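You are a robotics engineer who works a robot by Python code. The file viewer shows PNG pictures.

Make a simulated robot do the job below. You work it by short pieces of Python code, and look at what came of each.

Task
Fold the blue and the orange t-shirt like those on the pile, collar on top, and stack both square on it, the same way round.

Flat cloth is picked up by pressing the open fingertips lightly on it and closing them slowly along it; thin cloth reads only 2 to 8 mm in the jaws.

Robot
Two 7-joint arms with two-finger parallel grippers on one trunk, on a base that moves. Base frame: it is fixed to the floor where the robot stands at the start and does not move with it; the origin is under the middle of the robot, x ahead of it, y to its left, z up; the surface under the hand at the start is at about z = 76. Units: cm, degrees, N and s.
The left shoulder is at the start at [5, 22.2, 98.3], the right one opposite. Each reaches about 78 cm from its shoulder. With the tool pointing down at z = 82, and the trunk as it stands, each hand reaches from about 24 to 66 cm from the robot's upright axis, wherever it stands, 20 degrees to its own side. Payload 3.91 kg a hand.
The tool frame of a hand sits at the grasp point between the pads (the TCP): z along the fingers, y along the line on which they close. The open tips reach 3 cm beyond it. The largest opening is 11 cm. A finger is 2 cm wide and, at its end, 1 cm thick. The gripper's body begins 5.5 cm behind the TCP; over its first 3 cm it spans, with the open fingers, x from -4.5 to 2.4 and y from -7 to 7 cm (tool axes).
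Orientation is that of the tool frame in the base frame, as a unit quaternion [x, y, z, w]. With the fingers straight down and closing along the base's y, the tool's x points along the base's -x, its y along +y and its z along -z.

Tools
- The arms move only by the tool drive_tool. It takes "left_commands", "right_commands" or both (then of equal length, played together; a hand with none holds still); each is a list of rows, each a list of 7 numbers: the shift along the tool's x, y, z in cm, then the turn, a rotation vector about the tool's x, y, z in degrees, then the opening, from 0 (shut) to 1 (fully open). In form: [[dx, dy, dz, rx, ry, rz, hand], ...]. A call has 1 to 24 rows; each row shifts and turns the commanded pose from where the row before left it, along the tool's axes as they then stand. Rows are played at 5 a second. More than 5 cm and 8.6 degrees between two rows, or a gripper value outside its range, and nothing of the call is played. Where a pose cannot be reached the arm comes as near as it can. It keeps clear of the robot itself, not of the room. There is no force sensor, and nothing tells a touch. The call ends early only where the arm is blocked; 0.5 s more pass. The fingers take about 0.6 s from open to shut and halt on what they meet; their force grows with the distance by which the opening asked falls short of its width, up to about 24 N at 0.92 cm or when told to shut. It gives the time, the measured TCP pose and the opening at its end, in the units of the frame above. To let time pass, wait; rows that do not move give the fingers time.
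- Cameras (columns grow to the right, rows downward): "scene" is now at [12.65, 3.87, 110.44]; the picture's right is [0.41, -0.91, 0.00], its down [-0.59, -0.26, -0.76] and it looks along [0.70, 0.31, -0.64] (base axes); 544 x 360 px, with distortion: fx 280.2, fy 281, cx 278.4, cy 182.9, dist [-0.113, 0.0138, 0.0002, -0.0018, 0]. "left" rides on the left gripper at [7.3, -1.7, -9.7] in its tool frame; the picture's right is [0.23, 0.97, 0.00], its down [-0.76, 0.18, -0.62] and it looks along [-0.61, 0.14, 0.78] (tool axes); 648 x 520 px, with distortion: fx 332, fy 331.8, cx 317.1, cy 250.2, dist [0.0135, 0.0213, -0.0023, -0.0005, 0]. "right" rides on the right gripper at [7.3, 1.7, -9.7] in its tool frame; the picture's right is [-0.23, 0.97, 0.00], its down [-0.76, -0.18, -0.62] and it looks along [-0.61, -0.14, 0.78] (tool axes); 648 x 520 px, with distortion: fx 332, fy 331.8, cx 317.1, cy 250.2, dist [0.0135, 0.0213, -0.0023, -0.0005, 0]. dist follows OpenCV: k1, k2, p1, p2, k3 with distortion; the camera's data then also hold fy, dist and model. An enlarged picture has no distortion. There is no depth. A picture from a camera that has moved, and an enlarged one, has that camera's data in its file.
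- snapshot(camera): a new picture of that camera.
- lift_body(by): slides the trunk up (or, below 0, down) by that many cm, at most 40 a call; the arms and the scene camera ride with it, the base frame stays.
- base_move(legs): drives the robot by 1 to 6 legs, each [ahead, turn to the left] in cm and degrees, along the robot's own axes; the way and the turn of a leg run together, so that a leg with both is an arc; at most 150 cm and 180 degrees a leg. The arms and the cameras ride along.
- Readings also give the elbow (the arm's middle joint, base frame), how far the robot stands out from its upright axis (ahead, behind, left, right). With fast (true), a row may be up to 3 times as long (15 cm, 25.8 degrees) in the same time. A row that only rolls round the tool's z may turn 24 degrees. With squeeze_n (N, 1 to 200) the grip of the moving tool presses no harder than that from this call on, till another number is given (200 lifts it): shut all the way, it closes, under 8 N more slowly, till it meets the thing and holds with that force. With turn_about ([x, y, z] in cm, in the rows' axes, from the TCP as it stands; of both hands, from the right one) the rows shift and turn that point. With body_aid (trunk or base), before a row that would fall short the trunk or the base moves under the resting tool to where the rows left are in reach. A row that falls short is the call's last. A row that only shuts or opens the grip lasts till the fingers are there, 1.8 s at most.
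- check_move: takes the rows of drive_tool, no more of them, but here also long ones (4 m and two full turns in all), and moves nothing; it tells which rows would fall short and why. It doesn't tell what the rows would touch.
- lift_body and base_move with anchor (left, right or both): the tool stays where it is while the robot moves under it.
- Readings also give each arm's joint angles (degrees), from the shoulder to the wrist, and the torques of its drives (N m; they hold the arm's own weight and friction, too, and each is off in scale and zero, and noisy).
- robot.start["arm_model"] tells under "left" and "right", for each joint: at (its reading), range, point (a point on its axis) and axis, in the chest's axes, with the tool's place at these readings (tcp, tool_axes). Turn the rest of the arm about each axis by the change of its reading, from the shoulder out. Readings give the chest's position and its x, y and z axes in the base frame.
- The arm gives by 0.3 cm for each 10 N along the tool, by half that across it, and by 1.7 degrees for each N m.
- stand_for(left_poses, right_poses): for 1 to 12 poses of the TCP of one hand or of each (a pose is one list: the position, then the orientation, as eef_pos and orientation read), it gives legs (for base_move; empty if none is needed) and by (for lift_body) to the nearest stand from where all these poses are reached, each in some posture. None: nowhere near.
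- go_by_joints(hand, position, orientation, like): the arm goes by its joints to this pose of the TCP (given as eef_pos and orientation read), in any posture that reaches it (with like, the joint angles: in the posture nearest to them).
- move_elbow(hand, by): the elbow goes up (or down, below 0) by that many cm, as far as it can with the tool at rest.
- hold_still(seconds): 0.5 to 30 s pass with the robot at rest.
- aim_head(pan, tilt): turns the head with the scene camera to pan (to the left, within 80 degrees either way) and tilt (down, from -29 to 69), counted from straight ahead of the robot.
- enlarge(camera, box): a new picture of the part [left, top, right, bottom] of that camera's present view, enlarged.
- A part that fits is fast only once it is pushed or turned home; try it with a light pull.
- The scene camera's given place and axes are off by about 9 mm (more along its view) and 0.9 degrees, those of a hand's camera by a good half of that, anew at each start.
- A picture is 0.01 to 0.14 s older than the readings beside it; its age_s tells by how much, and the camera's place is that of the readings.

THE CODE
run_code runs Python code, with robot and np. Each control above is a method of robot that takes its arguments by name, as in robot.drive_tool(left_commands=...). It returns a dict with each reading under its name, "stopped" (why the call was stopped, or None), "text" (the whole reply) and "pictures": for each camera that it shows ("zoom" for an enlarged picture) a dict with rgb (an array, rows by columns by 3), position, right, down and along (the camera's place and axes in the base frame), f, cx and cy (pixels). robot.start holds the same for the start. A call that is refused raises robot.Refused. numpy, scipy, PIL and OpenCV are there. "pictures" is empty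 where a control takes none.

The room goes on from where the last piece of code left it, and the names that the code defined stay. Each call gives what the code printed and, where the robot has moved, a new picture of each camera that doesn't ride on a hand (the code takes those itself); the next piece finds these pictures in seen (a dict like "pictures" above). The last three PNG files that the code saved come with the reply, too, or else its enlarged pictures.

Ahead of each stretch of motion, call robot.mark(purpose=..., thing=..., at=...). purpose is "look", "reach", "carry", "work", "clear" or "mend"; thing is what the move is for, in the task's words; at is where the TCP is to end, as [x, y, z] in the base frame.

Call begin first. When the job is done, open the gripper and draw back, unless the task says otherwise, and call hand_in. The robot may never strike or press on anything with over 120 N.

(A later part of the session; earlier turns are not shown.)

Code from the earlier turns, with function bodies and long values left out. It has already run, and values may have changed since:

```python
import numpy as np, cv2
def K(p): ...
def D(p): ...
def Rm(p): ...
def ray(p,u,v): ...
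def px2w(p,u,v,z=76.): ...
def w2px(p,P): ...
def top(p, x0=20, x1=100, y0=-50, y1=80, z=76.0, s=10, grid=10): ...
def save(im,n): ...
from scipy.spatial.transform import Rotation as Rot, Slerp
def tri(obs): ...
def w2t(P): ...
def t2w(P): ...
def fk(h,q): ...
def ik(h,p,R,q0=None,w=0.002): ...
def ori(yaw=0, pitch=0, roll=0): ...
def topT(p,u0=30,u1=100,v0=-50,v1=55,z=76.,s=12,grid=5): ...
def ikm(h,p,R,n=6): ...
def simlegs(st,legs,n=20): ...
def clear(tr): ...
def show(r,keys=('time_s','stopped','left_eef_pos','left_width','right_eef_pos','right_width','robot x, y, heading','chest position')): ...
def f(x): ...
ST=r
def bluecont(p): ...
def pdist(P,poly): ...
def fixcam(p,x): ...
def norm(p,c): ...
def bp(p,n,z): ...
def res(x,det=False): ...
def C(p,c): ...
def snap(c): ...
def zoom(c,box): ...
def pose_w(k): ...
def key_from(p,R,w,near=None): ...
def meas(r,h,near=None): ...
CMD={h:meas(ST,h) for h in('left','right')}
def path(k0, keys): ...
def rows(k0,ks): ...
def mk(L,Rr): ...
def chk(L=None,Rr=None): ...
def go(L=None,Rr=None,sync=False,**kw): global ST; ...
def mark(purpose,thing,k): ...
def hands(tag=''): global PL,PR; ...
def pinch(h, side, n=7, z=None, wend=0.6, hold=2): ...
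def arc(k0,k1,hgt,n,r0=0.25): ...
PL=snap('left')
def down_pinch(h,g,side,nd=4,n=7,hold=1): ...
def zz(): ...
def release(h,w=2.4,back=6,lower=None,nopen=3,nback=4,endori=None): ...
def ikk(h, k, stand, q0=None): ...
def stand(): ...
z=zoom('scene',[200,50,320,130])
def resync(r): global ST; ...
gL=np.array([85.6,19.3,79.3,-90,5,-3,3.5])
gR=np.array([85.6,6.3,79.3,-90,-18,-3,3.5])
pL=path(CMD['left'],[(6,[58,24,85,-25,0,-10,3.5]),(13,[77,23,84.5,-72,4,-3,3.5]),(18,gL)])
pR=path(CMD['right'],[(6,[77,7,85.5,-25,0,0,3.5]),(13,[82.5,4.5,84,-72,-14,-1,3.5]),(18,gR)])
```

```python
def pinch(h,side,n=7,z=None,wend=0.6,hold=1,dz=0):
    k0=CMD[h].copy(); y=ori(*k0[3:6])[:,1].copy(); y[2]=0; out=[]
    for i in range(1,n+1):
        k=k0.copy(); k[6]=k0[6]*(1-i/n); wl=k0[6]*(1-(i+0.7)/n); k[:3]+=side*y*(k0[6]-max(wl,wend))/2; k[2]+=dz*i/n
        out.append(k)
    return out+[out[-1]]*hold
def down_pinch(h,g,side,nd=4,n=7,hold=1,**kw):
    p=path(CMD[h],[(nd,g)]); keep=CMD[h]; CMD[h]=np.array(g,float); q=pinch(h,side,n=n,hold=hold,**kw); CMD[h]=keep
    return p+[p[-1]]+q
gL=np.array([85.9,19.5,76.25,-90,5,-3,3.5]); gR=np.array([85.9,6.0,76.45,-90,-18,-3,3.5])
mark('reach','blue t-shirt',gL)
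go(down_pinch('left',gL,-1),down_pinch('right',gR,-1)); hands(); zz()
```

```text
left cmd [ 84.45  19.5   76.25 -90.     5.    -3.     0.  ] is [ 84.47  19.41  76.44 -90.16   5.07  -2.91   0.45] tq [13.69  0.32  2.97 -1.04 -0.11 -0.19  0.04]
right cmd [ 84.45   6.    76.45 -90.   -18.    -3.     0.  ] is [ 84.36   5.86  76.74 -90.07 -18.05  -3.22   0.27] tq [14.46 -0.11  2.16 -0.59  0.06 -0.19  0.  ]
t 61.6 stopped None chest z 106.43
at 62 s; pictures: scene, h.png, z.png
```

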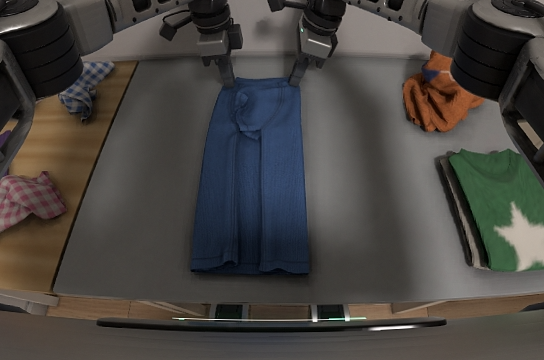

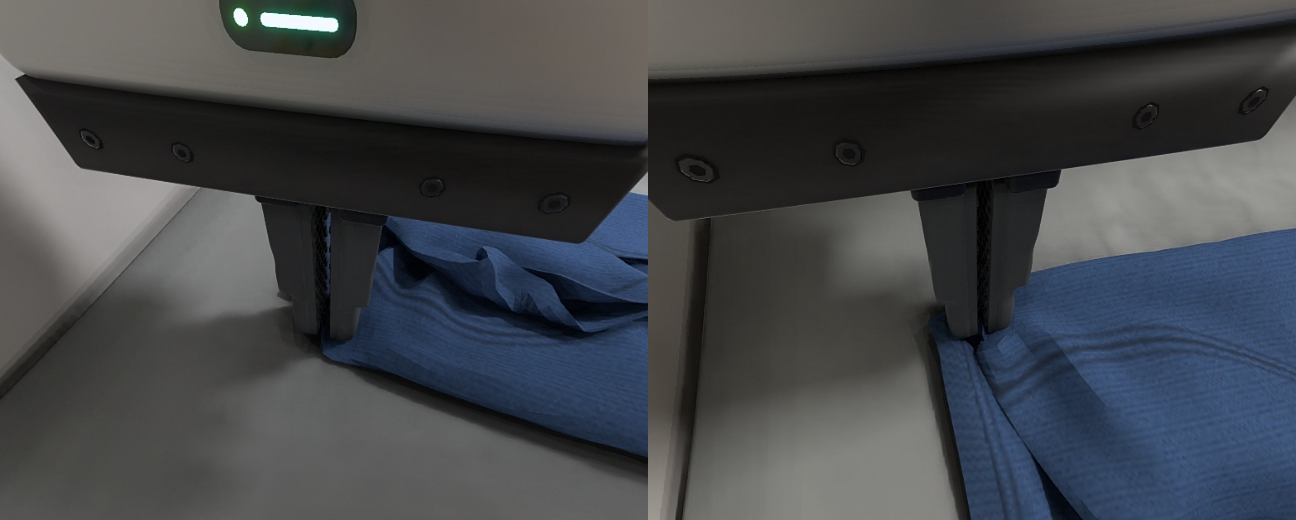

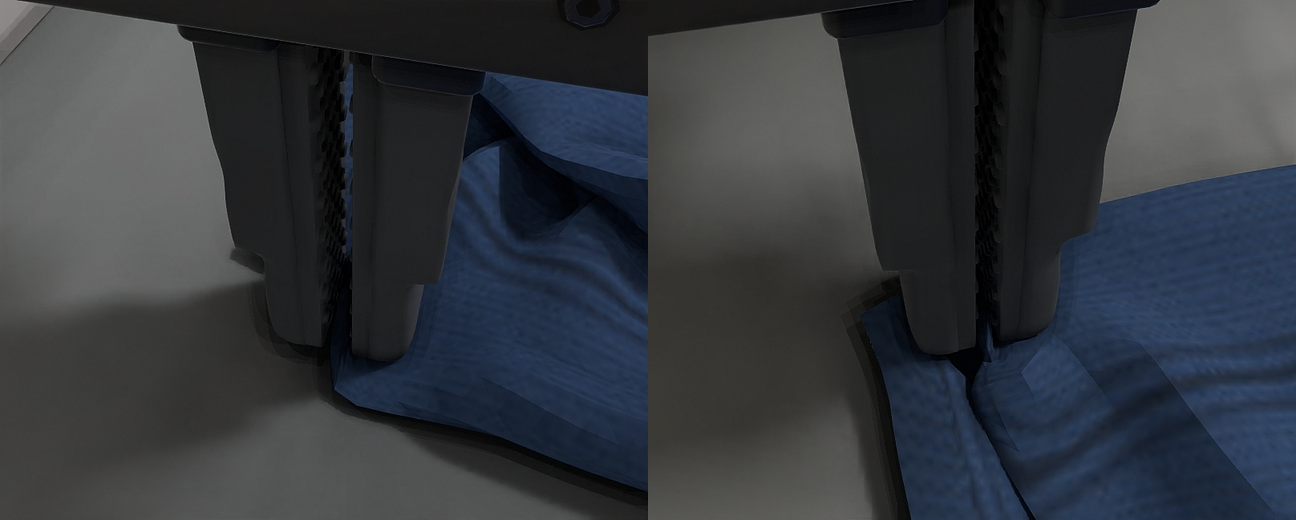

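```python
pL=path(CMD['left'],[(3,[83.3,19.5,80,-90,5,-3,0]),(8,[78.5,19.5,87,-90,5,0,0])]); pR=path(CMD['right'],[(3,[83.3,6.0,80.2,-90,-18,-3,0]),(8,[78.5,6.0,87,-90,-14,0,0])])
mark('work','blue t-shirt',[47.5,19.5,78.5,-90,5,30,0]); go(pL,pR); hands(); zz()
```

```text
left cmd [ 78.5  19.5  87.  -90.    5.   -0.    0. ] is [ 78.42  19.44  86.99 -90.12   4.95  -0.13   0.39] tq [14.08 -0.33  6.35 -1.5   0.04 -0.08  0.01]
right cmd [ 78.5   6.   87.  -90.  -14.   -0.    0. ] is [ 78.54   5.99  87.05 -89.89 -14.18  -0.04   0.23] tq [13.97 -0.49  5.55 -1.46  0.23 -0.15 -0.02]
t 64.1 stopped None chest z 106.82
at 64 s; pictures: scene, h.png, z.png
```

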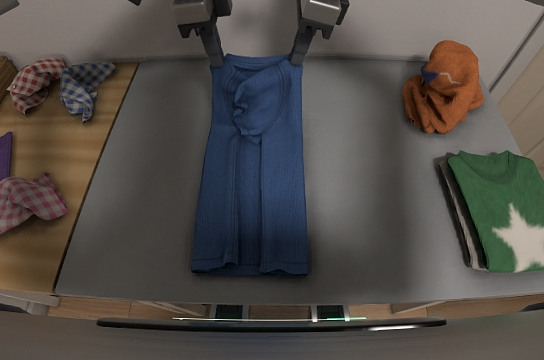

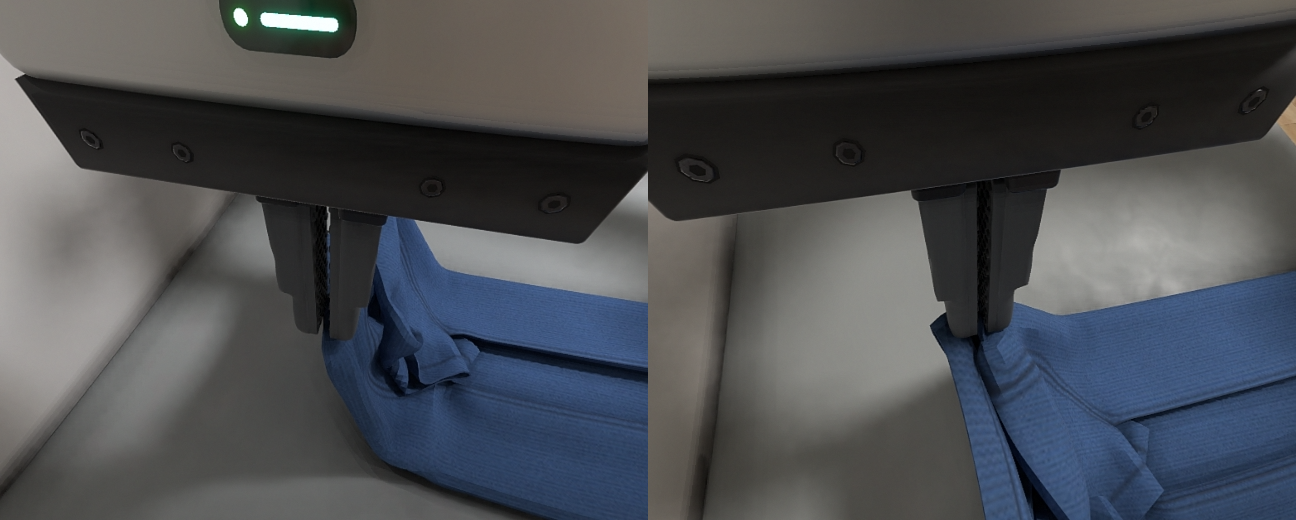

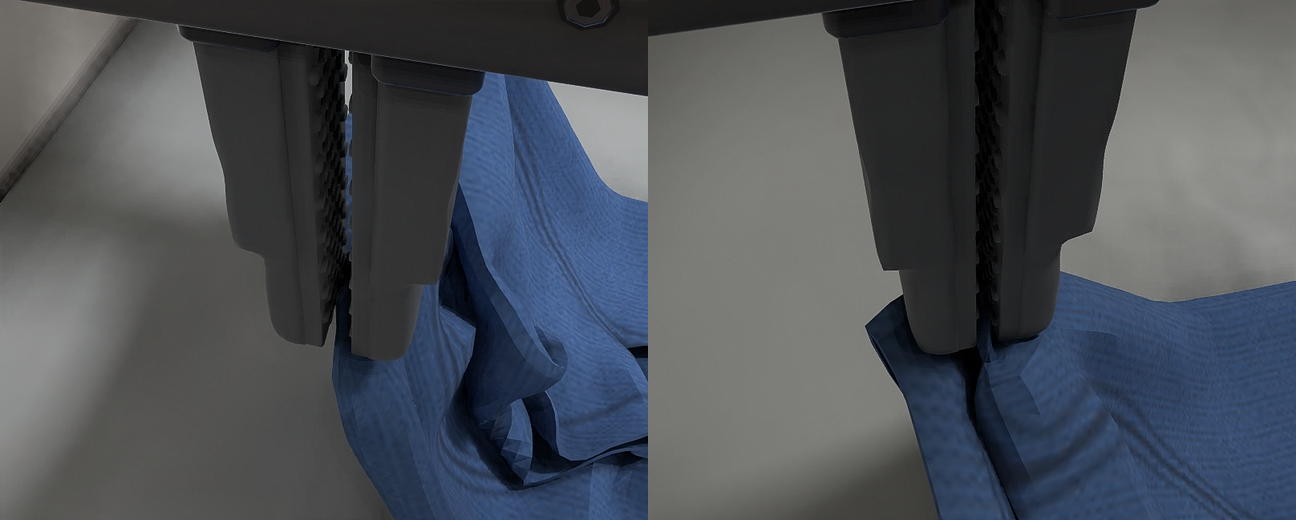

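```python
pL=path(CMD['left'],[(4,[73,19.5,91,-90,5,4,0])]); pR=path(CMD['right'],[(4,[73,6.0,91,-90,-10,4,0])])
go(pL,pR)
resync(robot.base_move(legs=[[-14.5,0]]))
eL=np.array([47.6,19.7,78.6,-90,5,33,0]); eR=np.array([47.6,6.1,78.6,-90,-8,33,0])
pL=path(CMD['left'],[(5,[52,19.6,85.5,-90,5,20,0]),(9,eL)]); pR=path(CMD['right'],[(5,[52,6.1,85.5,-90,-9,20,0]),(9,eR)])
chk(pL,pR); hands()
```

```text
left cmd [ 73.   19.5  91.  -90.    5.    4.    0. ] is [ 73.02  19.49  91.03 -90.01   5.11   4.08   0.39] tq [12.44 -0.53  6.71 -1.93 -0.04 -0.04  0.03]
right cmd [ 73.   6.  91. -90. -10.   4.   0.] is [ 73.08   5.9   91.09 -89.91  -9.97   3.72   0.23] tq [12.76  0.03  5.07 -1.95 -0.07 -0.27  0.06]
t 65.4 stopped None chest z 106.27
None t 67.1 stand [ 10.94   8.46   0.41 106.34] {'left': array([ 58.47,  19.46,  90.97, -90.01,   5.11,   4.08,   0.  ]), 'right': array([ 58.56,   5.88,  91.04, -89.91,  -9.97,   3.72,   0.  ])}
left_commands 9 max step 2.69 3.96
right_commands 9 max step 2.68 3.97
every row is in reach
at 67 s; pictures: scene, h.png
```

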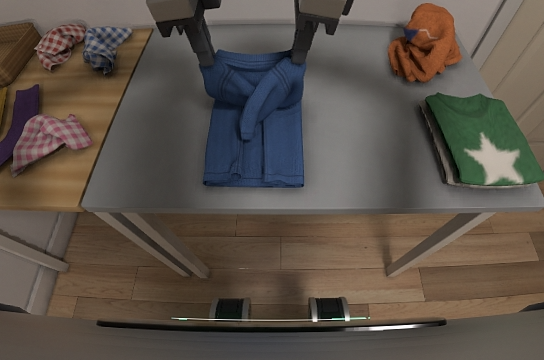

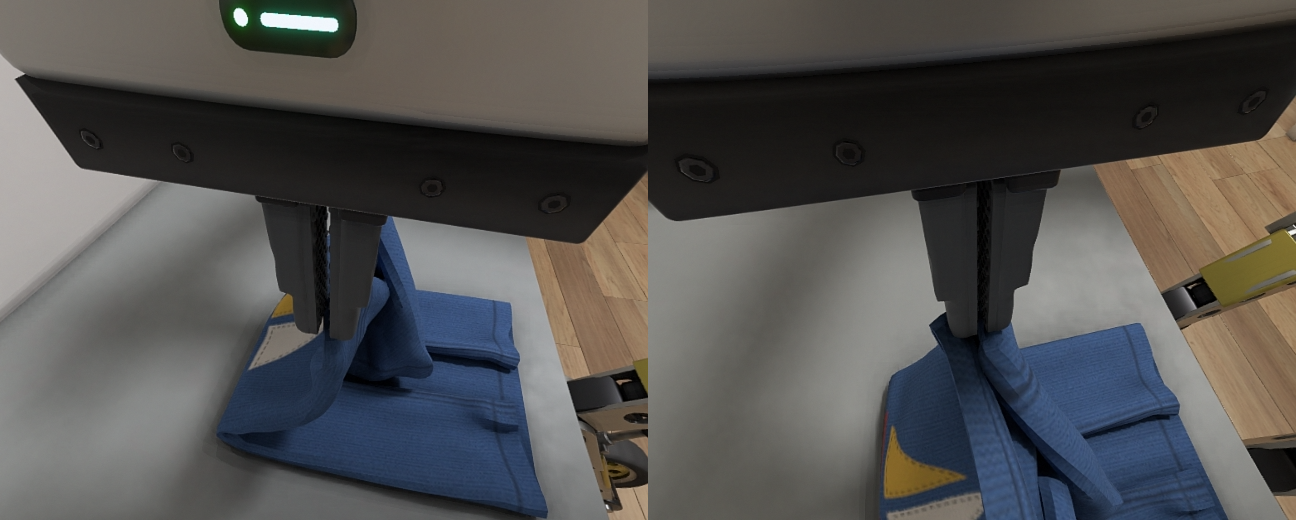

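```python
s=C(seen['scene'],'scene'); print(w2t(px2w(s,203.5,186,76.4)),w2t(px2w(s,304,187,76.4)))
mark('work','blue t-shirt',eL); go(pL,pR); hands()
s=snap('scene'); save(topT(s,38,75,-5,32,z=77.2,s=22,grid=2),'ts.png')
```

```text
[44.72 21.63 76.4 ] [44.53  4.59 76.4 ]
left cmd [ 47.6  19.7  78.6 -90.    5.   33.    0. ] is [ 47.59  19.59  78.6  -89.73   5.22  32.9    0.4 ] tq [ 9.14  0.7   4.72  1.2  -0.42 -0.13  0.02]
right cmd [ 47.6   6.1  78.6 -90.   -8.   33.    0. ] is [ 47.66   6.11  78.66 -90.16  -8.4   32.75   0.27] tq [ 9.35 -0.11  3.56 -0.07 -0.4   0.18  0.  ]
t 70.2 stopped None chest z 106.25
at 70 s; pictures: scene, h.png, ts.png
```

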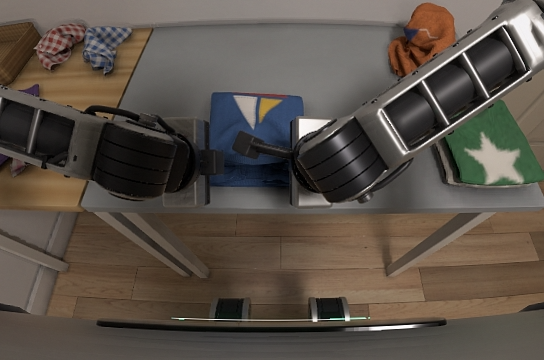

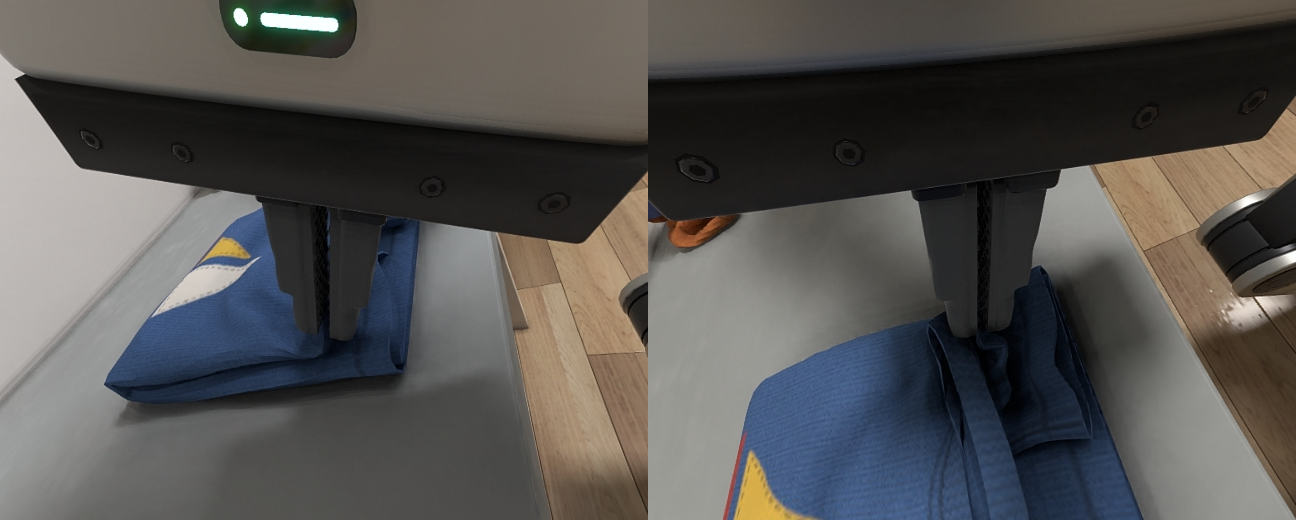

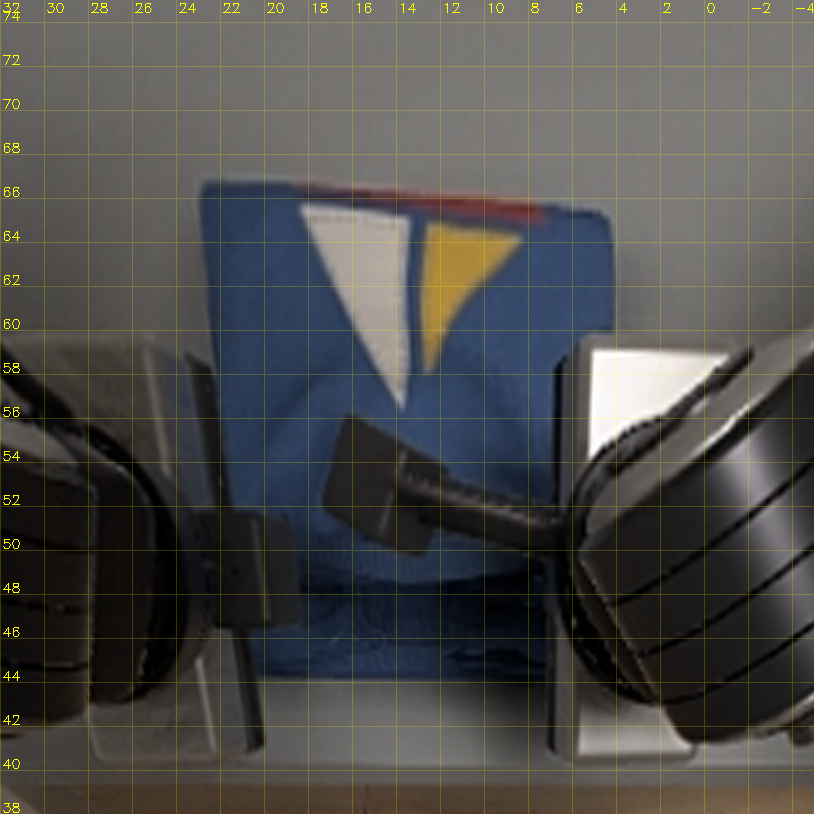

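```python
kL=np.array([46.2,20.0,78.3,-90,5,36,0]); kR=np.array([47.1,6.0,78.5,-90,-8,37,0])
def rel_after(h,k,n,**kw):
    keep=CMD[h]; CMD[h]=np.array(k,float); r=release(h,**kw); CMD[h]=keep
    return path(keep,[(n,k)])+path(np.array(k,float),r)
pL=rel_after('left',kL,3,endori=[-85,5,15]); pR=rel_after('right',kR,3,endori=[-85,-8,15])
a=mk(pL,pR); t=robot.check_move(**a)['text']; print(t)
if 'every row' in t:
    mark('clear','blue t-shirt',pL[-1]); go(pL,pR); hands(); zz()
    s=snap('scene'); save(topT(s,38,75,-5,32,z=77.2,s=22,grid=2),'ts.png')
```

```text
every row is in reach
left cmd [ 43.33  20.52  83.61 -85.     5.    15.     2.4 ] is [ 43.38  20.32  83.72 -84.88   4.94  14.8    2.41] tq [ 8.88 -0.9   5.32 -0.43 -0.19 -0.02  0.1 ]
right cmd [ 44.16   5.16  83.73 -85.    -8.    15.     2.4 ] is [ 44.15   5.14  83.61 -84.96  -8.36  15.29   2.43] tq [ 9.24 -0.5   4.32 -1.23 -0.17 -0.07  0.05]
t 72.7 stopped None chest z 106.47
at 73 s; pictures: scene, h.png, z.png, ts.png
```

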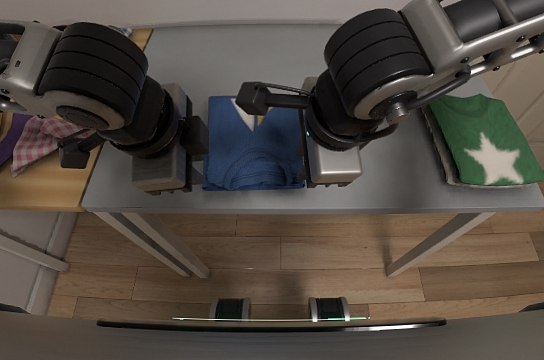

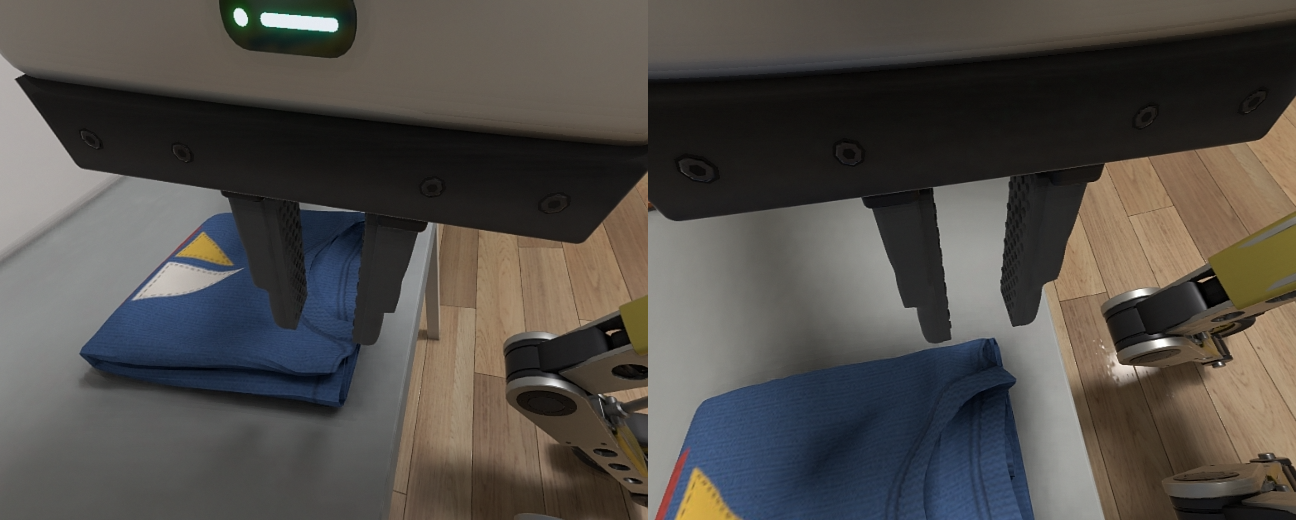

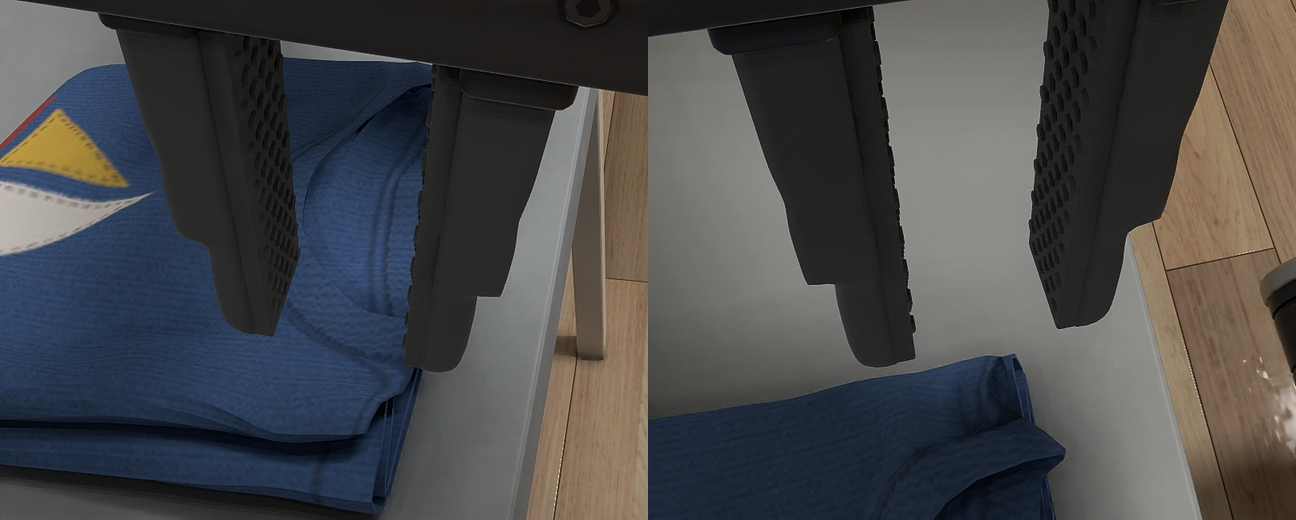

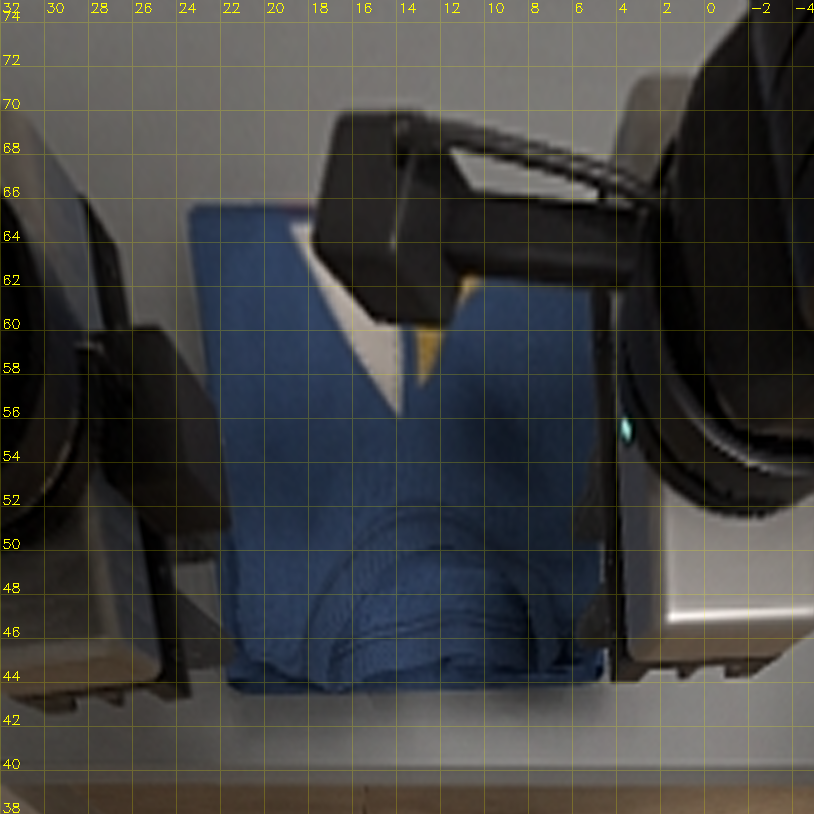

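```python
def pair(c,psi,r,w=0,d=8.2,sp=8):
    e=np.array([np.cos(np.radians(psi)),np.sin(np.radians(psi)),0]); c=np.array(c,float)
    return np.r_[c-d*e,psi,sp,r,w],np.r_[c+d*e,psi,-sp,r,w]
def follow(seq,q=None):
    q=q or {h:np.array(ST[h+'_joint angles']) for h in('left','right')}
    for st_,kl,kr in seq:
        o=[]
        for h,k in(('left',kl),('right',kr)):
            if k is None: continue
            q[h],e=ikk(h,k,st_,q[h]); o.append(f"{h[0]} e={e:.1f} {q[h].round(0)}")
        print(np.array(st_).round(0),(kl if kl is not None else kr)[:6].round(0),*o)
s0=stand()
seq=[(s0,*pair([54.8,6.8,76.4],0,7)),(s0,*pair([54.8,8.5,76.6],0,21)),(s0,*pair([54.8,12,96],0,10)),(s0,*pair([56,10,97],-45,10)),(s0,*pair([57,8,97],-90,10)),(s0,*pair([58,6,97],-135,15))]
s1=np.array([19,4,-45,106.4])
seq+=[(s1,*pair([54,-37,97],-180,20)),(s1,*pair([54,-36,93],-180,20)),(s1,*pair([54,-29,87],-180,20)),(s1,*pair([54,-24.5,80.8],-180,25))]
follow(seq)
z=zoom('left',[190,100,600,380]); 
for n,(p,u,v,zv) in {'hem near-right (R cam)':(PR,648-(1001-648),520-342,77.0),'fold right (R cam)':(PR,648-(700-648),520-402,77.5)}.items(): print(n,w2t(px2w(p,u,v,zv)))
save(topT(PR,40,70,-2,20,z=77.2,s=26,grid=2),'t.png')
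```

```text
[ 11.   9.   0. 106.] [47.  7. 76.  0.  8.  7.] l e=0.0 [ 83.   7. -99. 103.  73. -90.  97.] r e=0.0 [  84.    8.  -97.   55.  -80.   80. -135.]
[ 11.   9.   0. 106.] [47.  8. 77.  0.  8. 21.] l e=0.0 [  84.   -1. -103.   96.   78. -100.   96.] r e=0.0 [  80.   14.  -91.   59.  -75.   73. -140.]
[ 11.   9.   0. 106.] [47. 12. 96.  0.  8. 10.] l e=0.0 [ 101.   14.  -80.  108.   97. -110.   93.] r e=0.0 [ 102.   -1.  -88.   44.  -70.   98. -133.]
[ 11.   9.   0. 106.] [ 50.  16.  97. -45.   8.  10.] l e=0.0 [  99.   27.  -76.  113.   92. -104.   39.] r e=0.0 [105.  22. -91.  76. -71.  87. -81.]
[ 11.   9.   0. 106.] [ 57.  16.  97. -90.   8.  10.] l e=0.0 [ 95.  30. -73.  99.  91. -97. -22.] r e=0.0 [112.  35. -95. 101. -77.  83. -25.]
[ 11.   9.   0. 106.] [  64.   12.   97. -135.    8.   15.] l e=0.0 [ 93.  18. -71.  73.  92. -93. -81.] r e=0.0 [ 120.   29. -100.  113.  -81.   87.   36.]
[ 19.   4. -45. 106.] [  62.  -37.   97. -180.    8.   20.] l e=0.0 [ 94.  10. -71.  53.  90. -88. -94.] r e=0.0 [ 119.   26. -104.  101.  -86.   86.   26.]
[ 19.   4. -45. 106.] [  62.  -36.   93. -180.    8.   20.] l e=0.0 [ 89.  14. -73.  60.  89. -85. -92.] r e=0.0 [ 115.   25. -106.  105.  -90.   83.   31.]
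[ 19.   4. -45. 106.] [  62.  -29.   87. -180.    8.   20.] l e=0.0 [ 81.  30. -74.  83.  87. -80. -85.] r e=0.0 [ 110.   16. -108.  111.  -96.   81.   47.]
[ 19.   4. -45. 106.] [  62.  -24.   81. -180.    8.   25.] l e=0.0 [ 71.  42. -75.  97.  81. -68. -85.] r e=0.0 [ 104.    5. -114.  111. -104.   82.   62.]
hem near-right (R cam) [44.7   4.55 77.  ]
fold right (R cam) [65.26  4.52 77.5 ]
at 73 s; pictures: t.png
```

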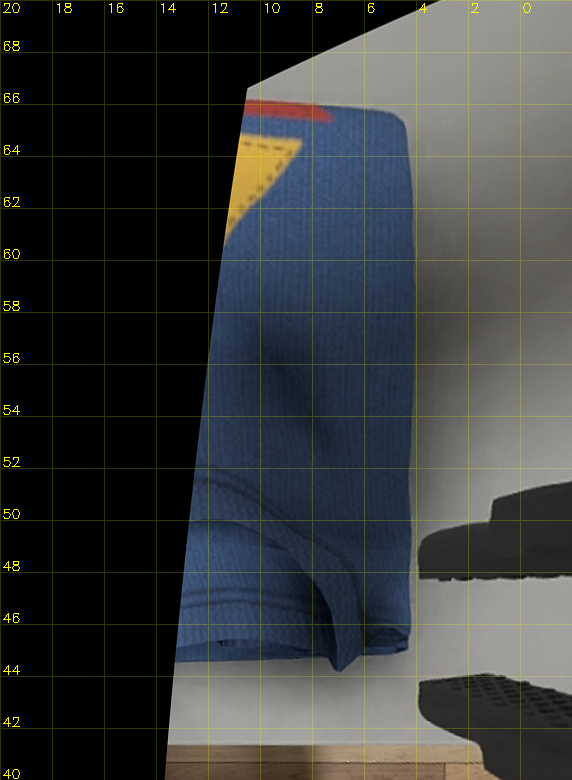

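```python
gL,gR=pair([55.0,6.3,80.5],0,7,4.8,d=8.0)
pL=path(CMD['left'],[(8,[44.5,21,84,-40,6,10,4.8]),(14,[46.5,11,83.5,-5,8,7,4.8]),(17,gL)])
pR=path(CMD['right'],[(7,[57,3,85,-50,-8,10,4.8]),(14,[63,5.5,83.5,-5,-8,7,4.8]),(17,gR)])
def trygo(L,Rr,purpose,thing,k=None,**kw):
    a=mk(L,Rr)
    for n,v in a.items():
        v=np.array(v); m=(np.linalg.norm(v[:,:3],axis=1).max(),np.linalg.norm(v[:,3:6],axis=1).max())
        if not kw.get('fast') and (m[0]>5 or m[1]>8.6): print('too long',n,m); return False
    t=robot.check_move(**a)['text']
    if 'every row' not in t: print(t); return False
    mark(purpose,thing,k if k is not None else (L if L is not None else Rr)[-1]); go(L,Rr,**kw); return True
if trygo(pL,pR,'reach','blue t-shirt'):
    hands(); save(np.hstack([topT(PL,40,60,-2,18,z=77.2,s=30,grid=2),topT(PR,54,74,-2,18,z=77.2,s=30,grid=2)]),'t.png')
```

```text
left cmd [47.   6.3 80.5  0.   8.   7.   4.8] is [47.15  6.27 80.44  0.1   7.93  7.11  4.8 ] tq [10.88 -0.17  6.59 -0.17 -0.14 -0.09  0.06]
right cmd [63.   6.3 80.5  0.  -8.   7.   4.8] is [62.91  6.29 80.57 -0.33 -8.11  7.17  4.74] tq [14.53 -0.23  4.08 -0.95  0.22 -0.09  0.03]
t 76.8 stopped None chest z 106.61
at 77 s; pictures: scene, h.png, t.png
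```

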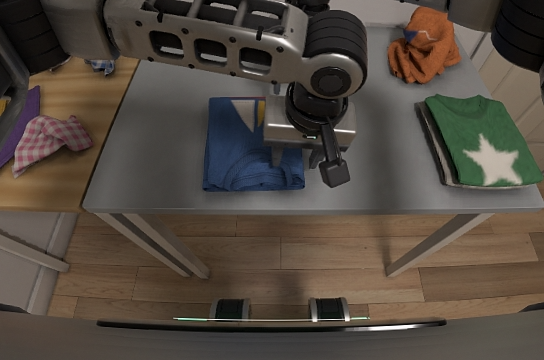

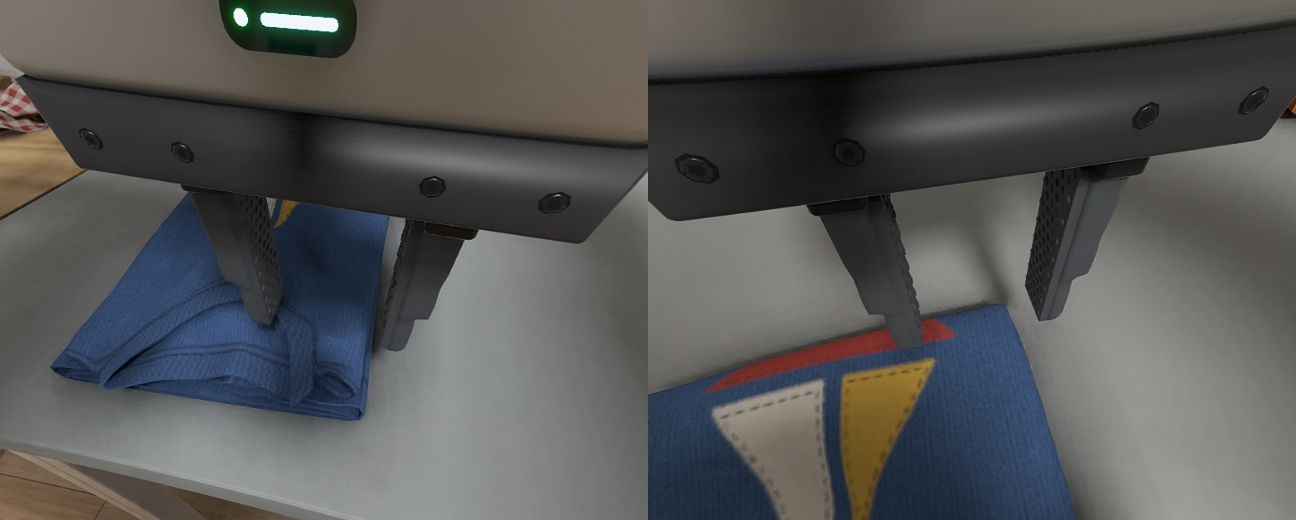

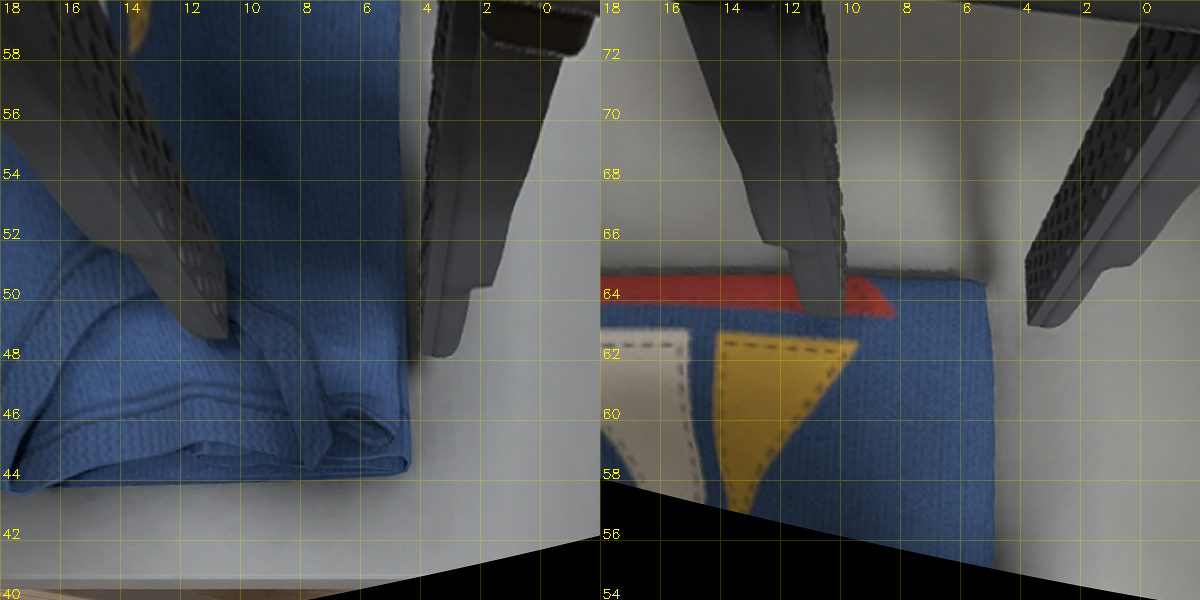

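```python
def scoop_key(P,yaw,pitch,sgn,w,wgeo,dz=0.7,wend=0.9):
    # P: pad corner of the inner finger; sgn=+1: the inner finger is the +y one
    wg=max(wgeo,wend); r=sgn*np.degrees(np.arcsin(dz/(wg+0.9))); y=ori(yaw,pitch,r)[:,1]
    return np.r_[np.array(P,float)-sgn*y*wg/2,yaw,pitch,r,w]
def scoop(h,P,yaw,pitch,sgn,w0,nd=4,n=8,dz=0.7,wend=0.9):
    p=path(CMD[h],[(nd,scoop_key(P,yaw,pitch,sgn,w0,w0,dz,wend))]); p=p+[p[-1]]
    for i in range(1,n+1): p.append(scoop_key(P,yaw,pitch,sgn,w0*(1-i/n),w0*(1-(i+0.4)/n),dz,wend))
    return p+[p[-1]]
pL=scoop('left',[47.2,8.6,76.75],0,8,1,4.6); pR=scoop('right',[62.4,9.1,76.75],0,-8,1,4.6)
if trygo(pL,pR,'reach','blue t-shirt'): hands(); zz()
```

```text
left cmd [47.2   8.19 76.58  0.    8.   22.89  0.  ] is [47.19  7.98 76.73 -0.11  8.11 23.04  0.99] tq [ 9.47 -0.13  4.47 -0.44 -0.02  0.02  0.07]
right cmd [62.4   8.69 76.58  0.   -8.   22.89  0.  ] is [62.34  8.68 76.79  0.32 -7.65 22.98  0.75] tq [13.04 -0.67  3.82 -0.72  0.07 -0.28  0.01]
t 80.4 stopped None chest z 106.27
at 80 s; pictures: scene, h.png, z.png
```

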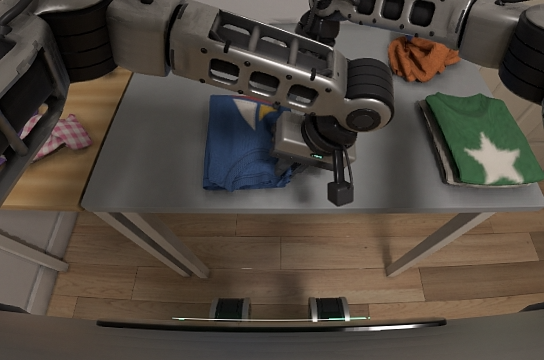

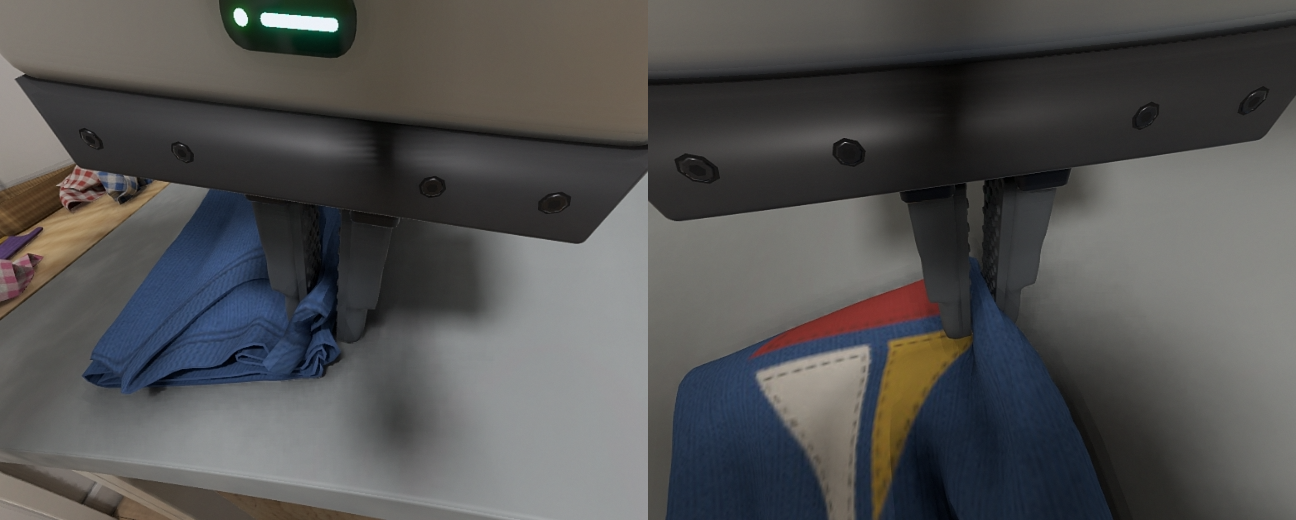

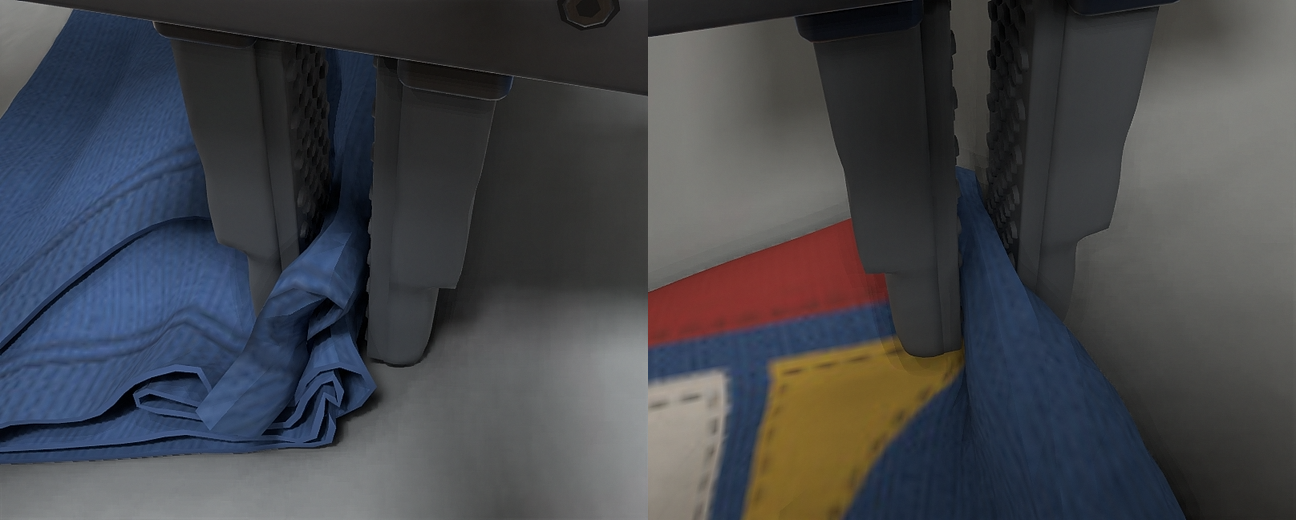

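```python
G0={h:CMD[h].copy() for h in CMD}; c0=(G0['left'][:3]+G0['right'][:3])/2
def rigid(c,psi,r):
    out=[]; Rz=Rot.from_euler('z',psi,degrees=True).as_matrix()
    for h in('left','right'):
        k=G0[h].copy(); k[:3]=np.array(c,float)+Rz@(k[:3]-c0); k[3]+=psi; k[5]=r; out.append(k)
    return out
def rpath(k0,keys):
    P=path(np.array(k0,float),[(n,np.array(k,float)) for n,k in keys]); pr=[rigid(p[:3],p[3],p[4]) for p in P]
    return [a for a,b in pr],[b for a,b in pr],P[-1]
pL,pR,PK=rpath([*c0,0,22.89],[(4,[54.8,10.5,82.5,0,20]),(11,[55,14,96,0,8])])
if trygo(pL,pR,'carry','blue t-shirt',k=[62,-24.6,81,-180,8,20,0]): hands()
```

```text
left cmd [47.4  13.75 96.    0.    8.    8.    0.  ] is [47.59 13.69 96.02  0.03  7.65  8.05  0.96] tq [10.91  0.34  5.84 -2.46 -0.13 -0.21  0.11]
right cmd [62.6  14.25 96.    0.   -8.    8.    0.  ] is [62.54 14.27 96.    0.33 -7.89  8.01  0.74] tq [14.51  1.66  2.81 -1.77  0.12  0.03 -0.02]
t 83.1 stopped None chest z 106.22
at 84 s; pictures: scene, h.png
```

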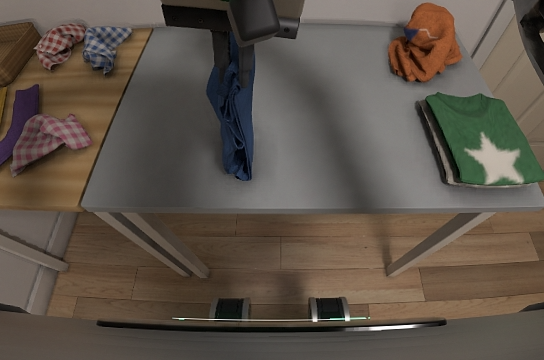

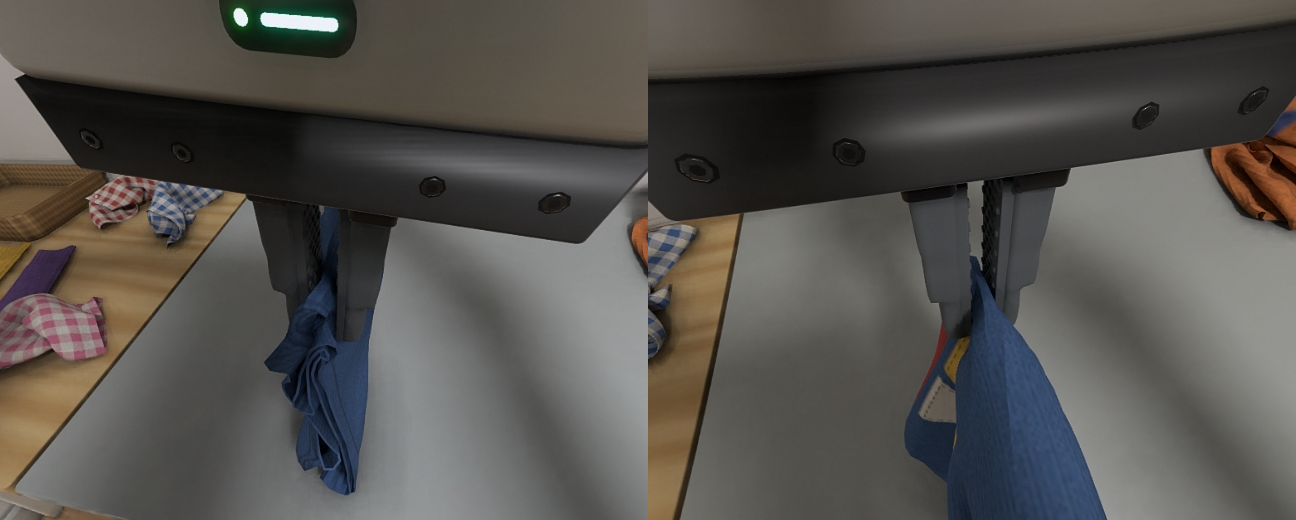

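```python
pL,pR,PK2=rpath(PK,[(11,[58,10,97.5,-68,11]),(22,[63.5,5,98,-137,16])])
if trygo(pL,pR,'carry','blue t-shirt',k=[62,-24.6,81,-180,8,20,0]):
    resync(robot.base_move(legs=[[10,-45]])); hands()
```

```text
left cmd [  68.89   10.37   98.   -137.      8.     16.      0.  ] is [  68.84   10.38   97.89 -137.      7.84   16.06    0.84] tq [14.87  0.    5.56  0.    0.16  0.26 -0.02]
right cmd [  58.11   -0.37   98.   -137.     -8.     16.      0.  ] is [  58.09   -0.42   97.93 -136.88   -7.89   16.      0.67] tq [10.89  0.98  4.23 -3.18 -0.26 -0.04  0.  ]
t 88.7 stopped None chest z 106.47
None t 91.4 stand [ 19.99   4.89 -44.69 106.5 ] {'left': array([  62.07,  -34.91,   97.82, -182.23,    7.88,   16.05,    0.  ]), 'right': array([  46.95,  -34.85,   98.  , -182.48,   -7.93,   15.9 ,    0.  ])}
at 92 s; pictures: scene, h.png
```

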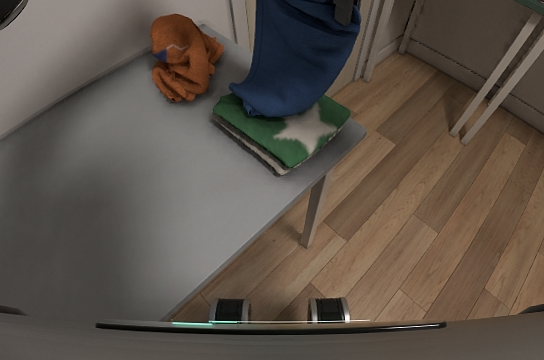

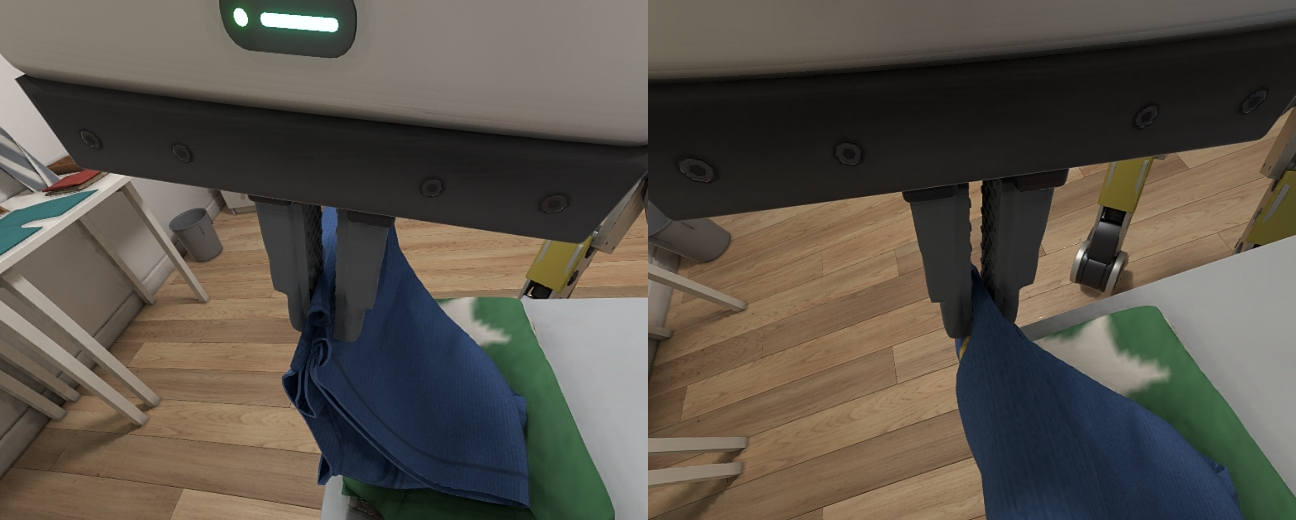

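```python
z=zoom('scene',[190,0,390,150]); save(cv2.resize(z['rgb'],None,fx=2,fy=2,interpolation=cv2.INTER_CUBIC),'z1.png')
zl=zoom('left',[60,0,420,300]); save(cv2.resize(zl['rgb'][::-1,::-1].copy(),None,fx=1.6,fy=1.6,interpolation=cv2.INTER_CUBIC),'z2.png')
s=snap('scene'); save(topT(s,38,75,-48,-11,z=79.4,s=22,grid=2),'ts.png')
```

```text
at 92 s; pictures: z1.png, z2.png, ts.png
```

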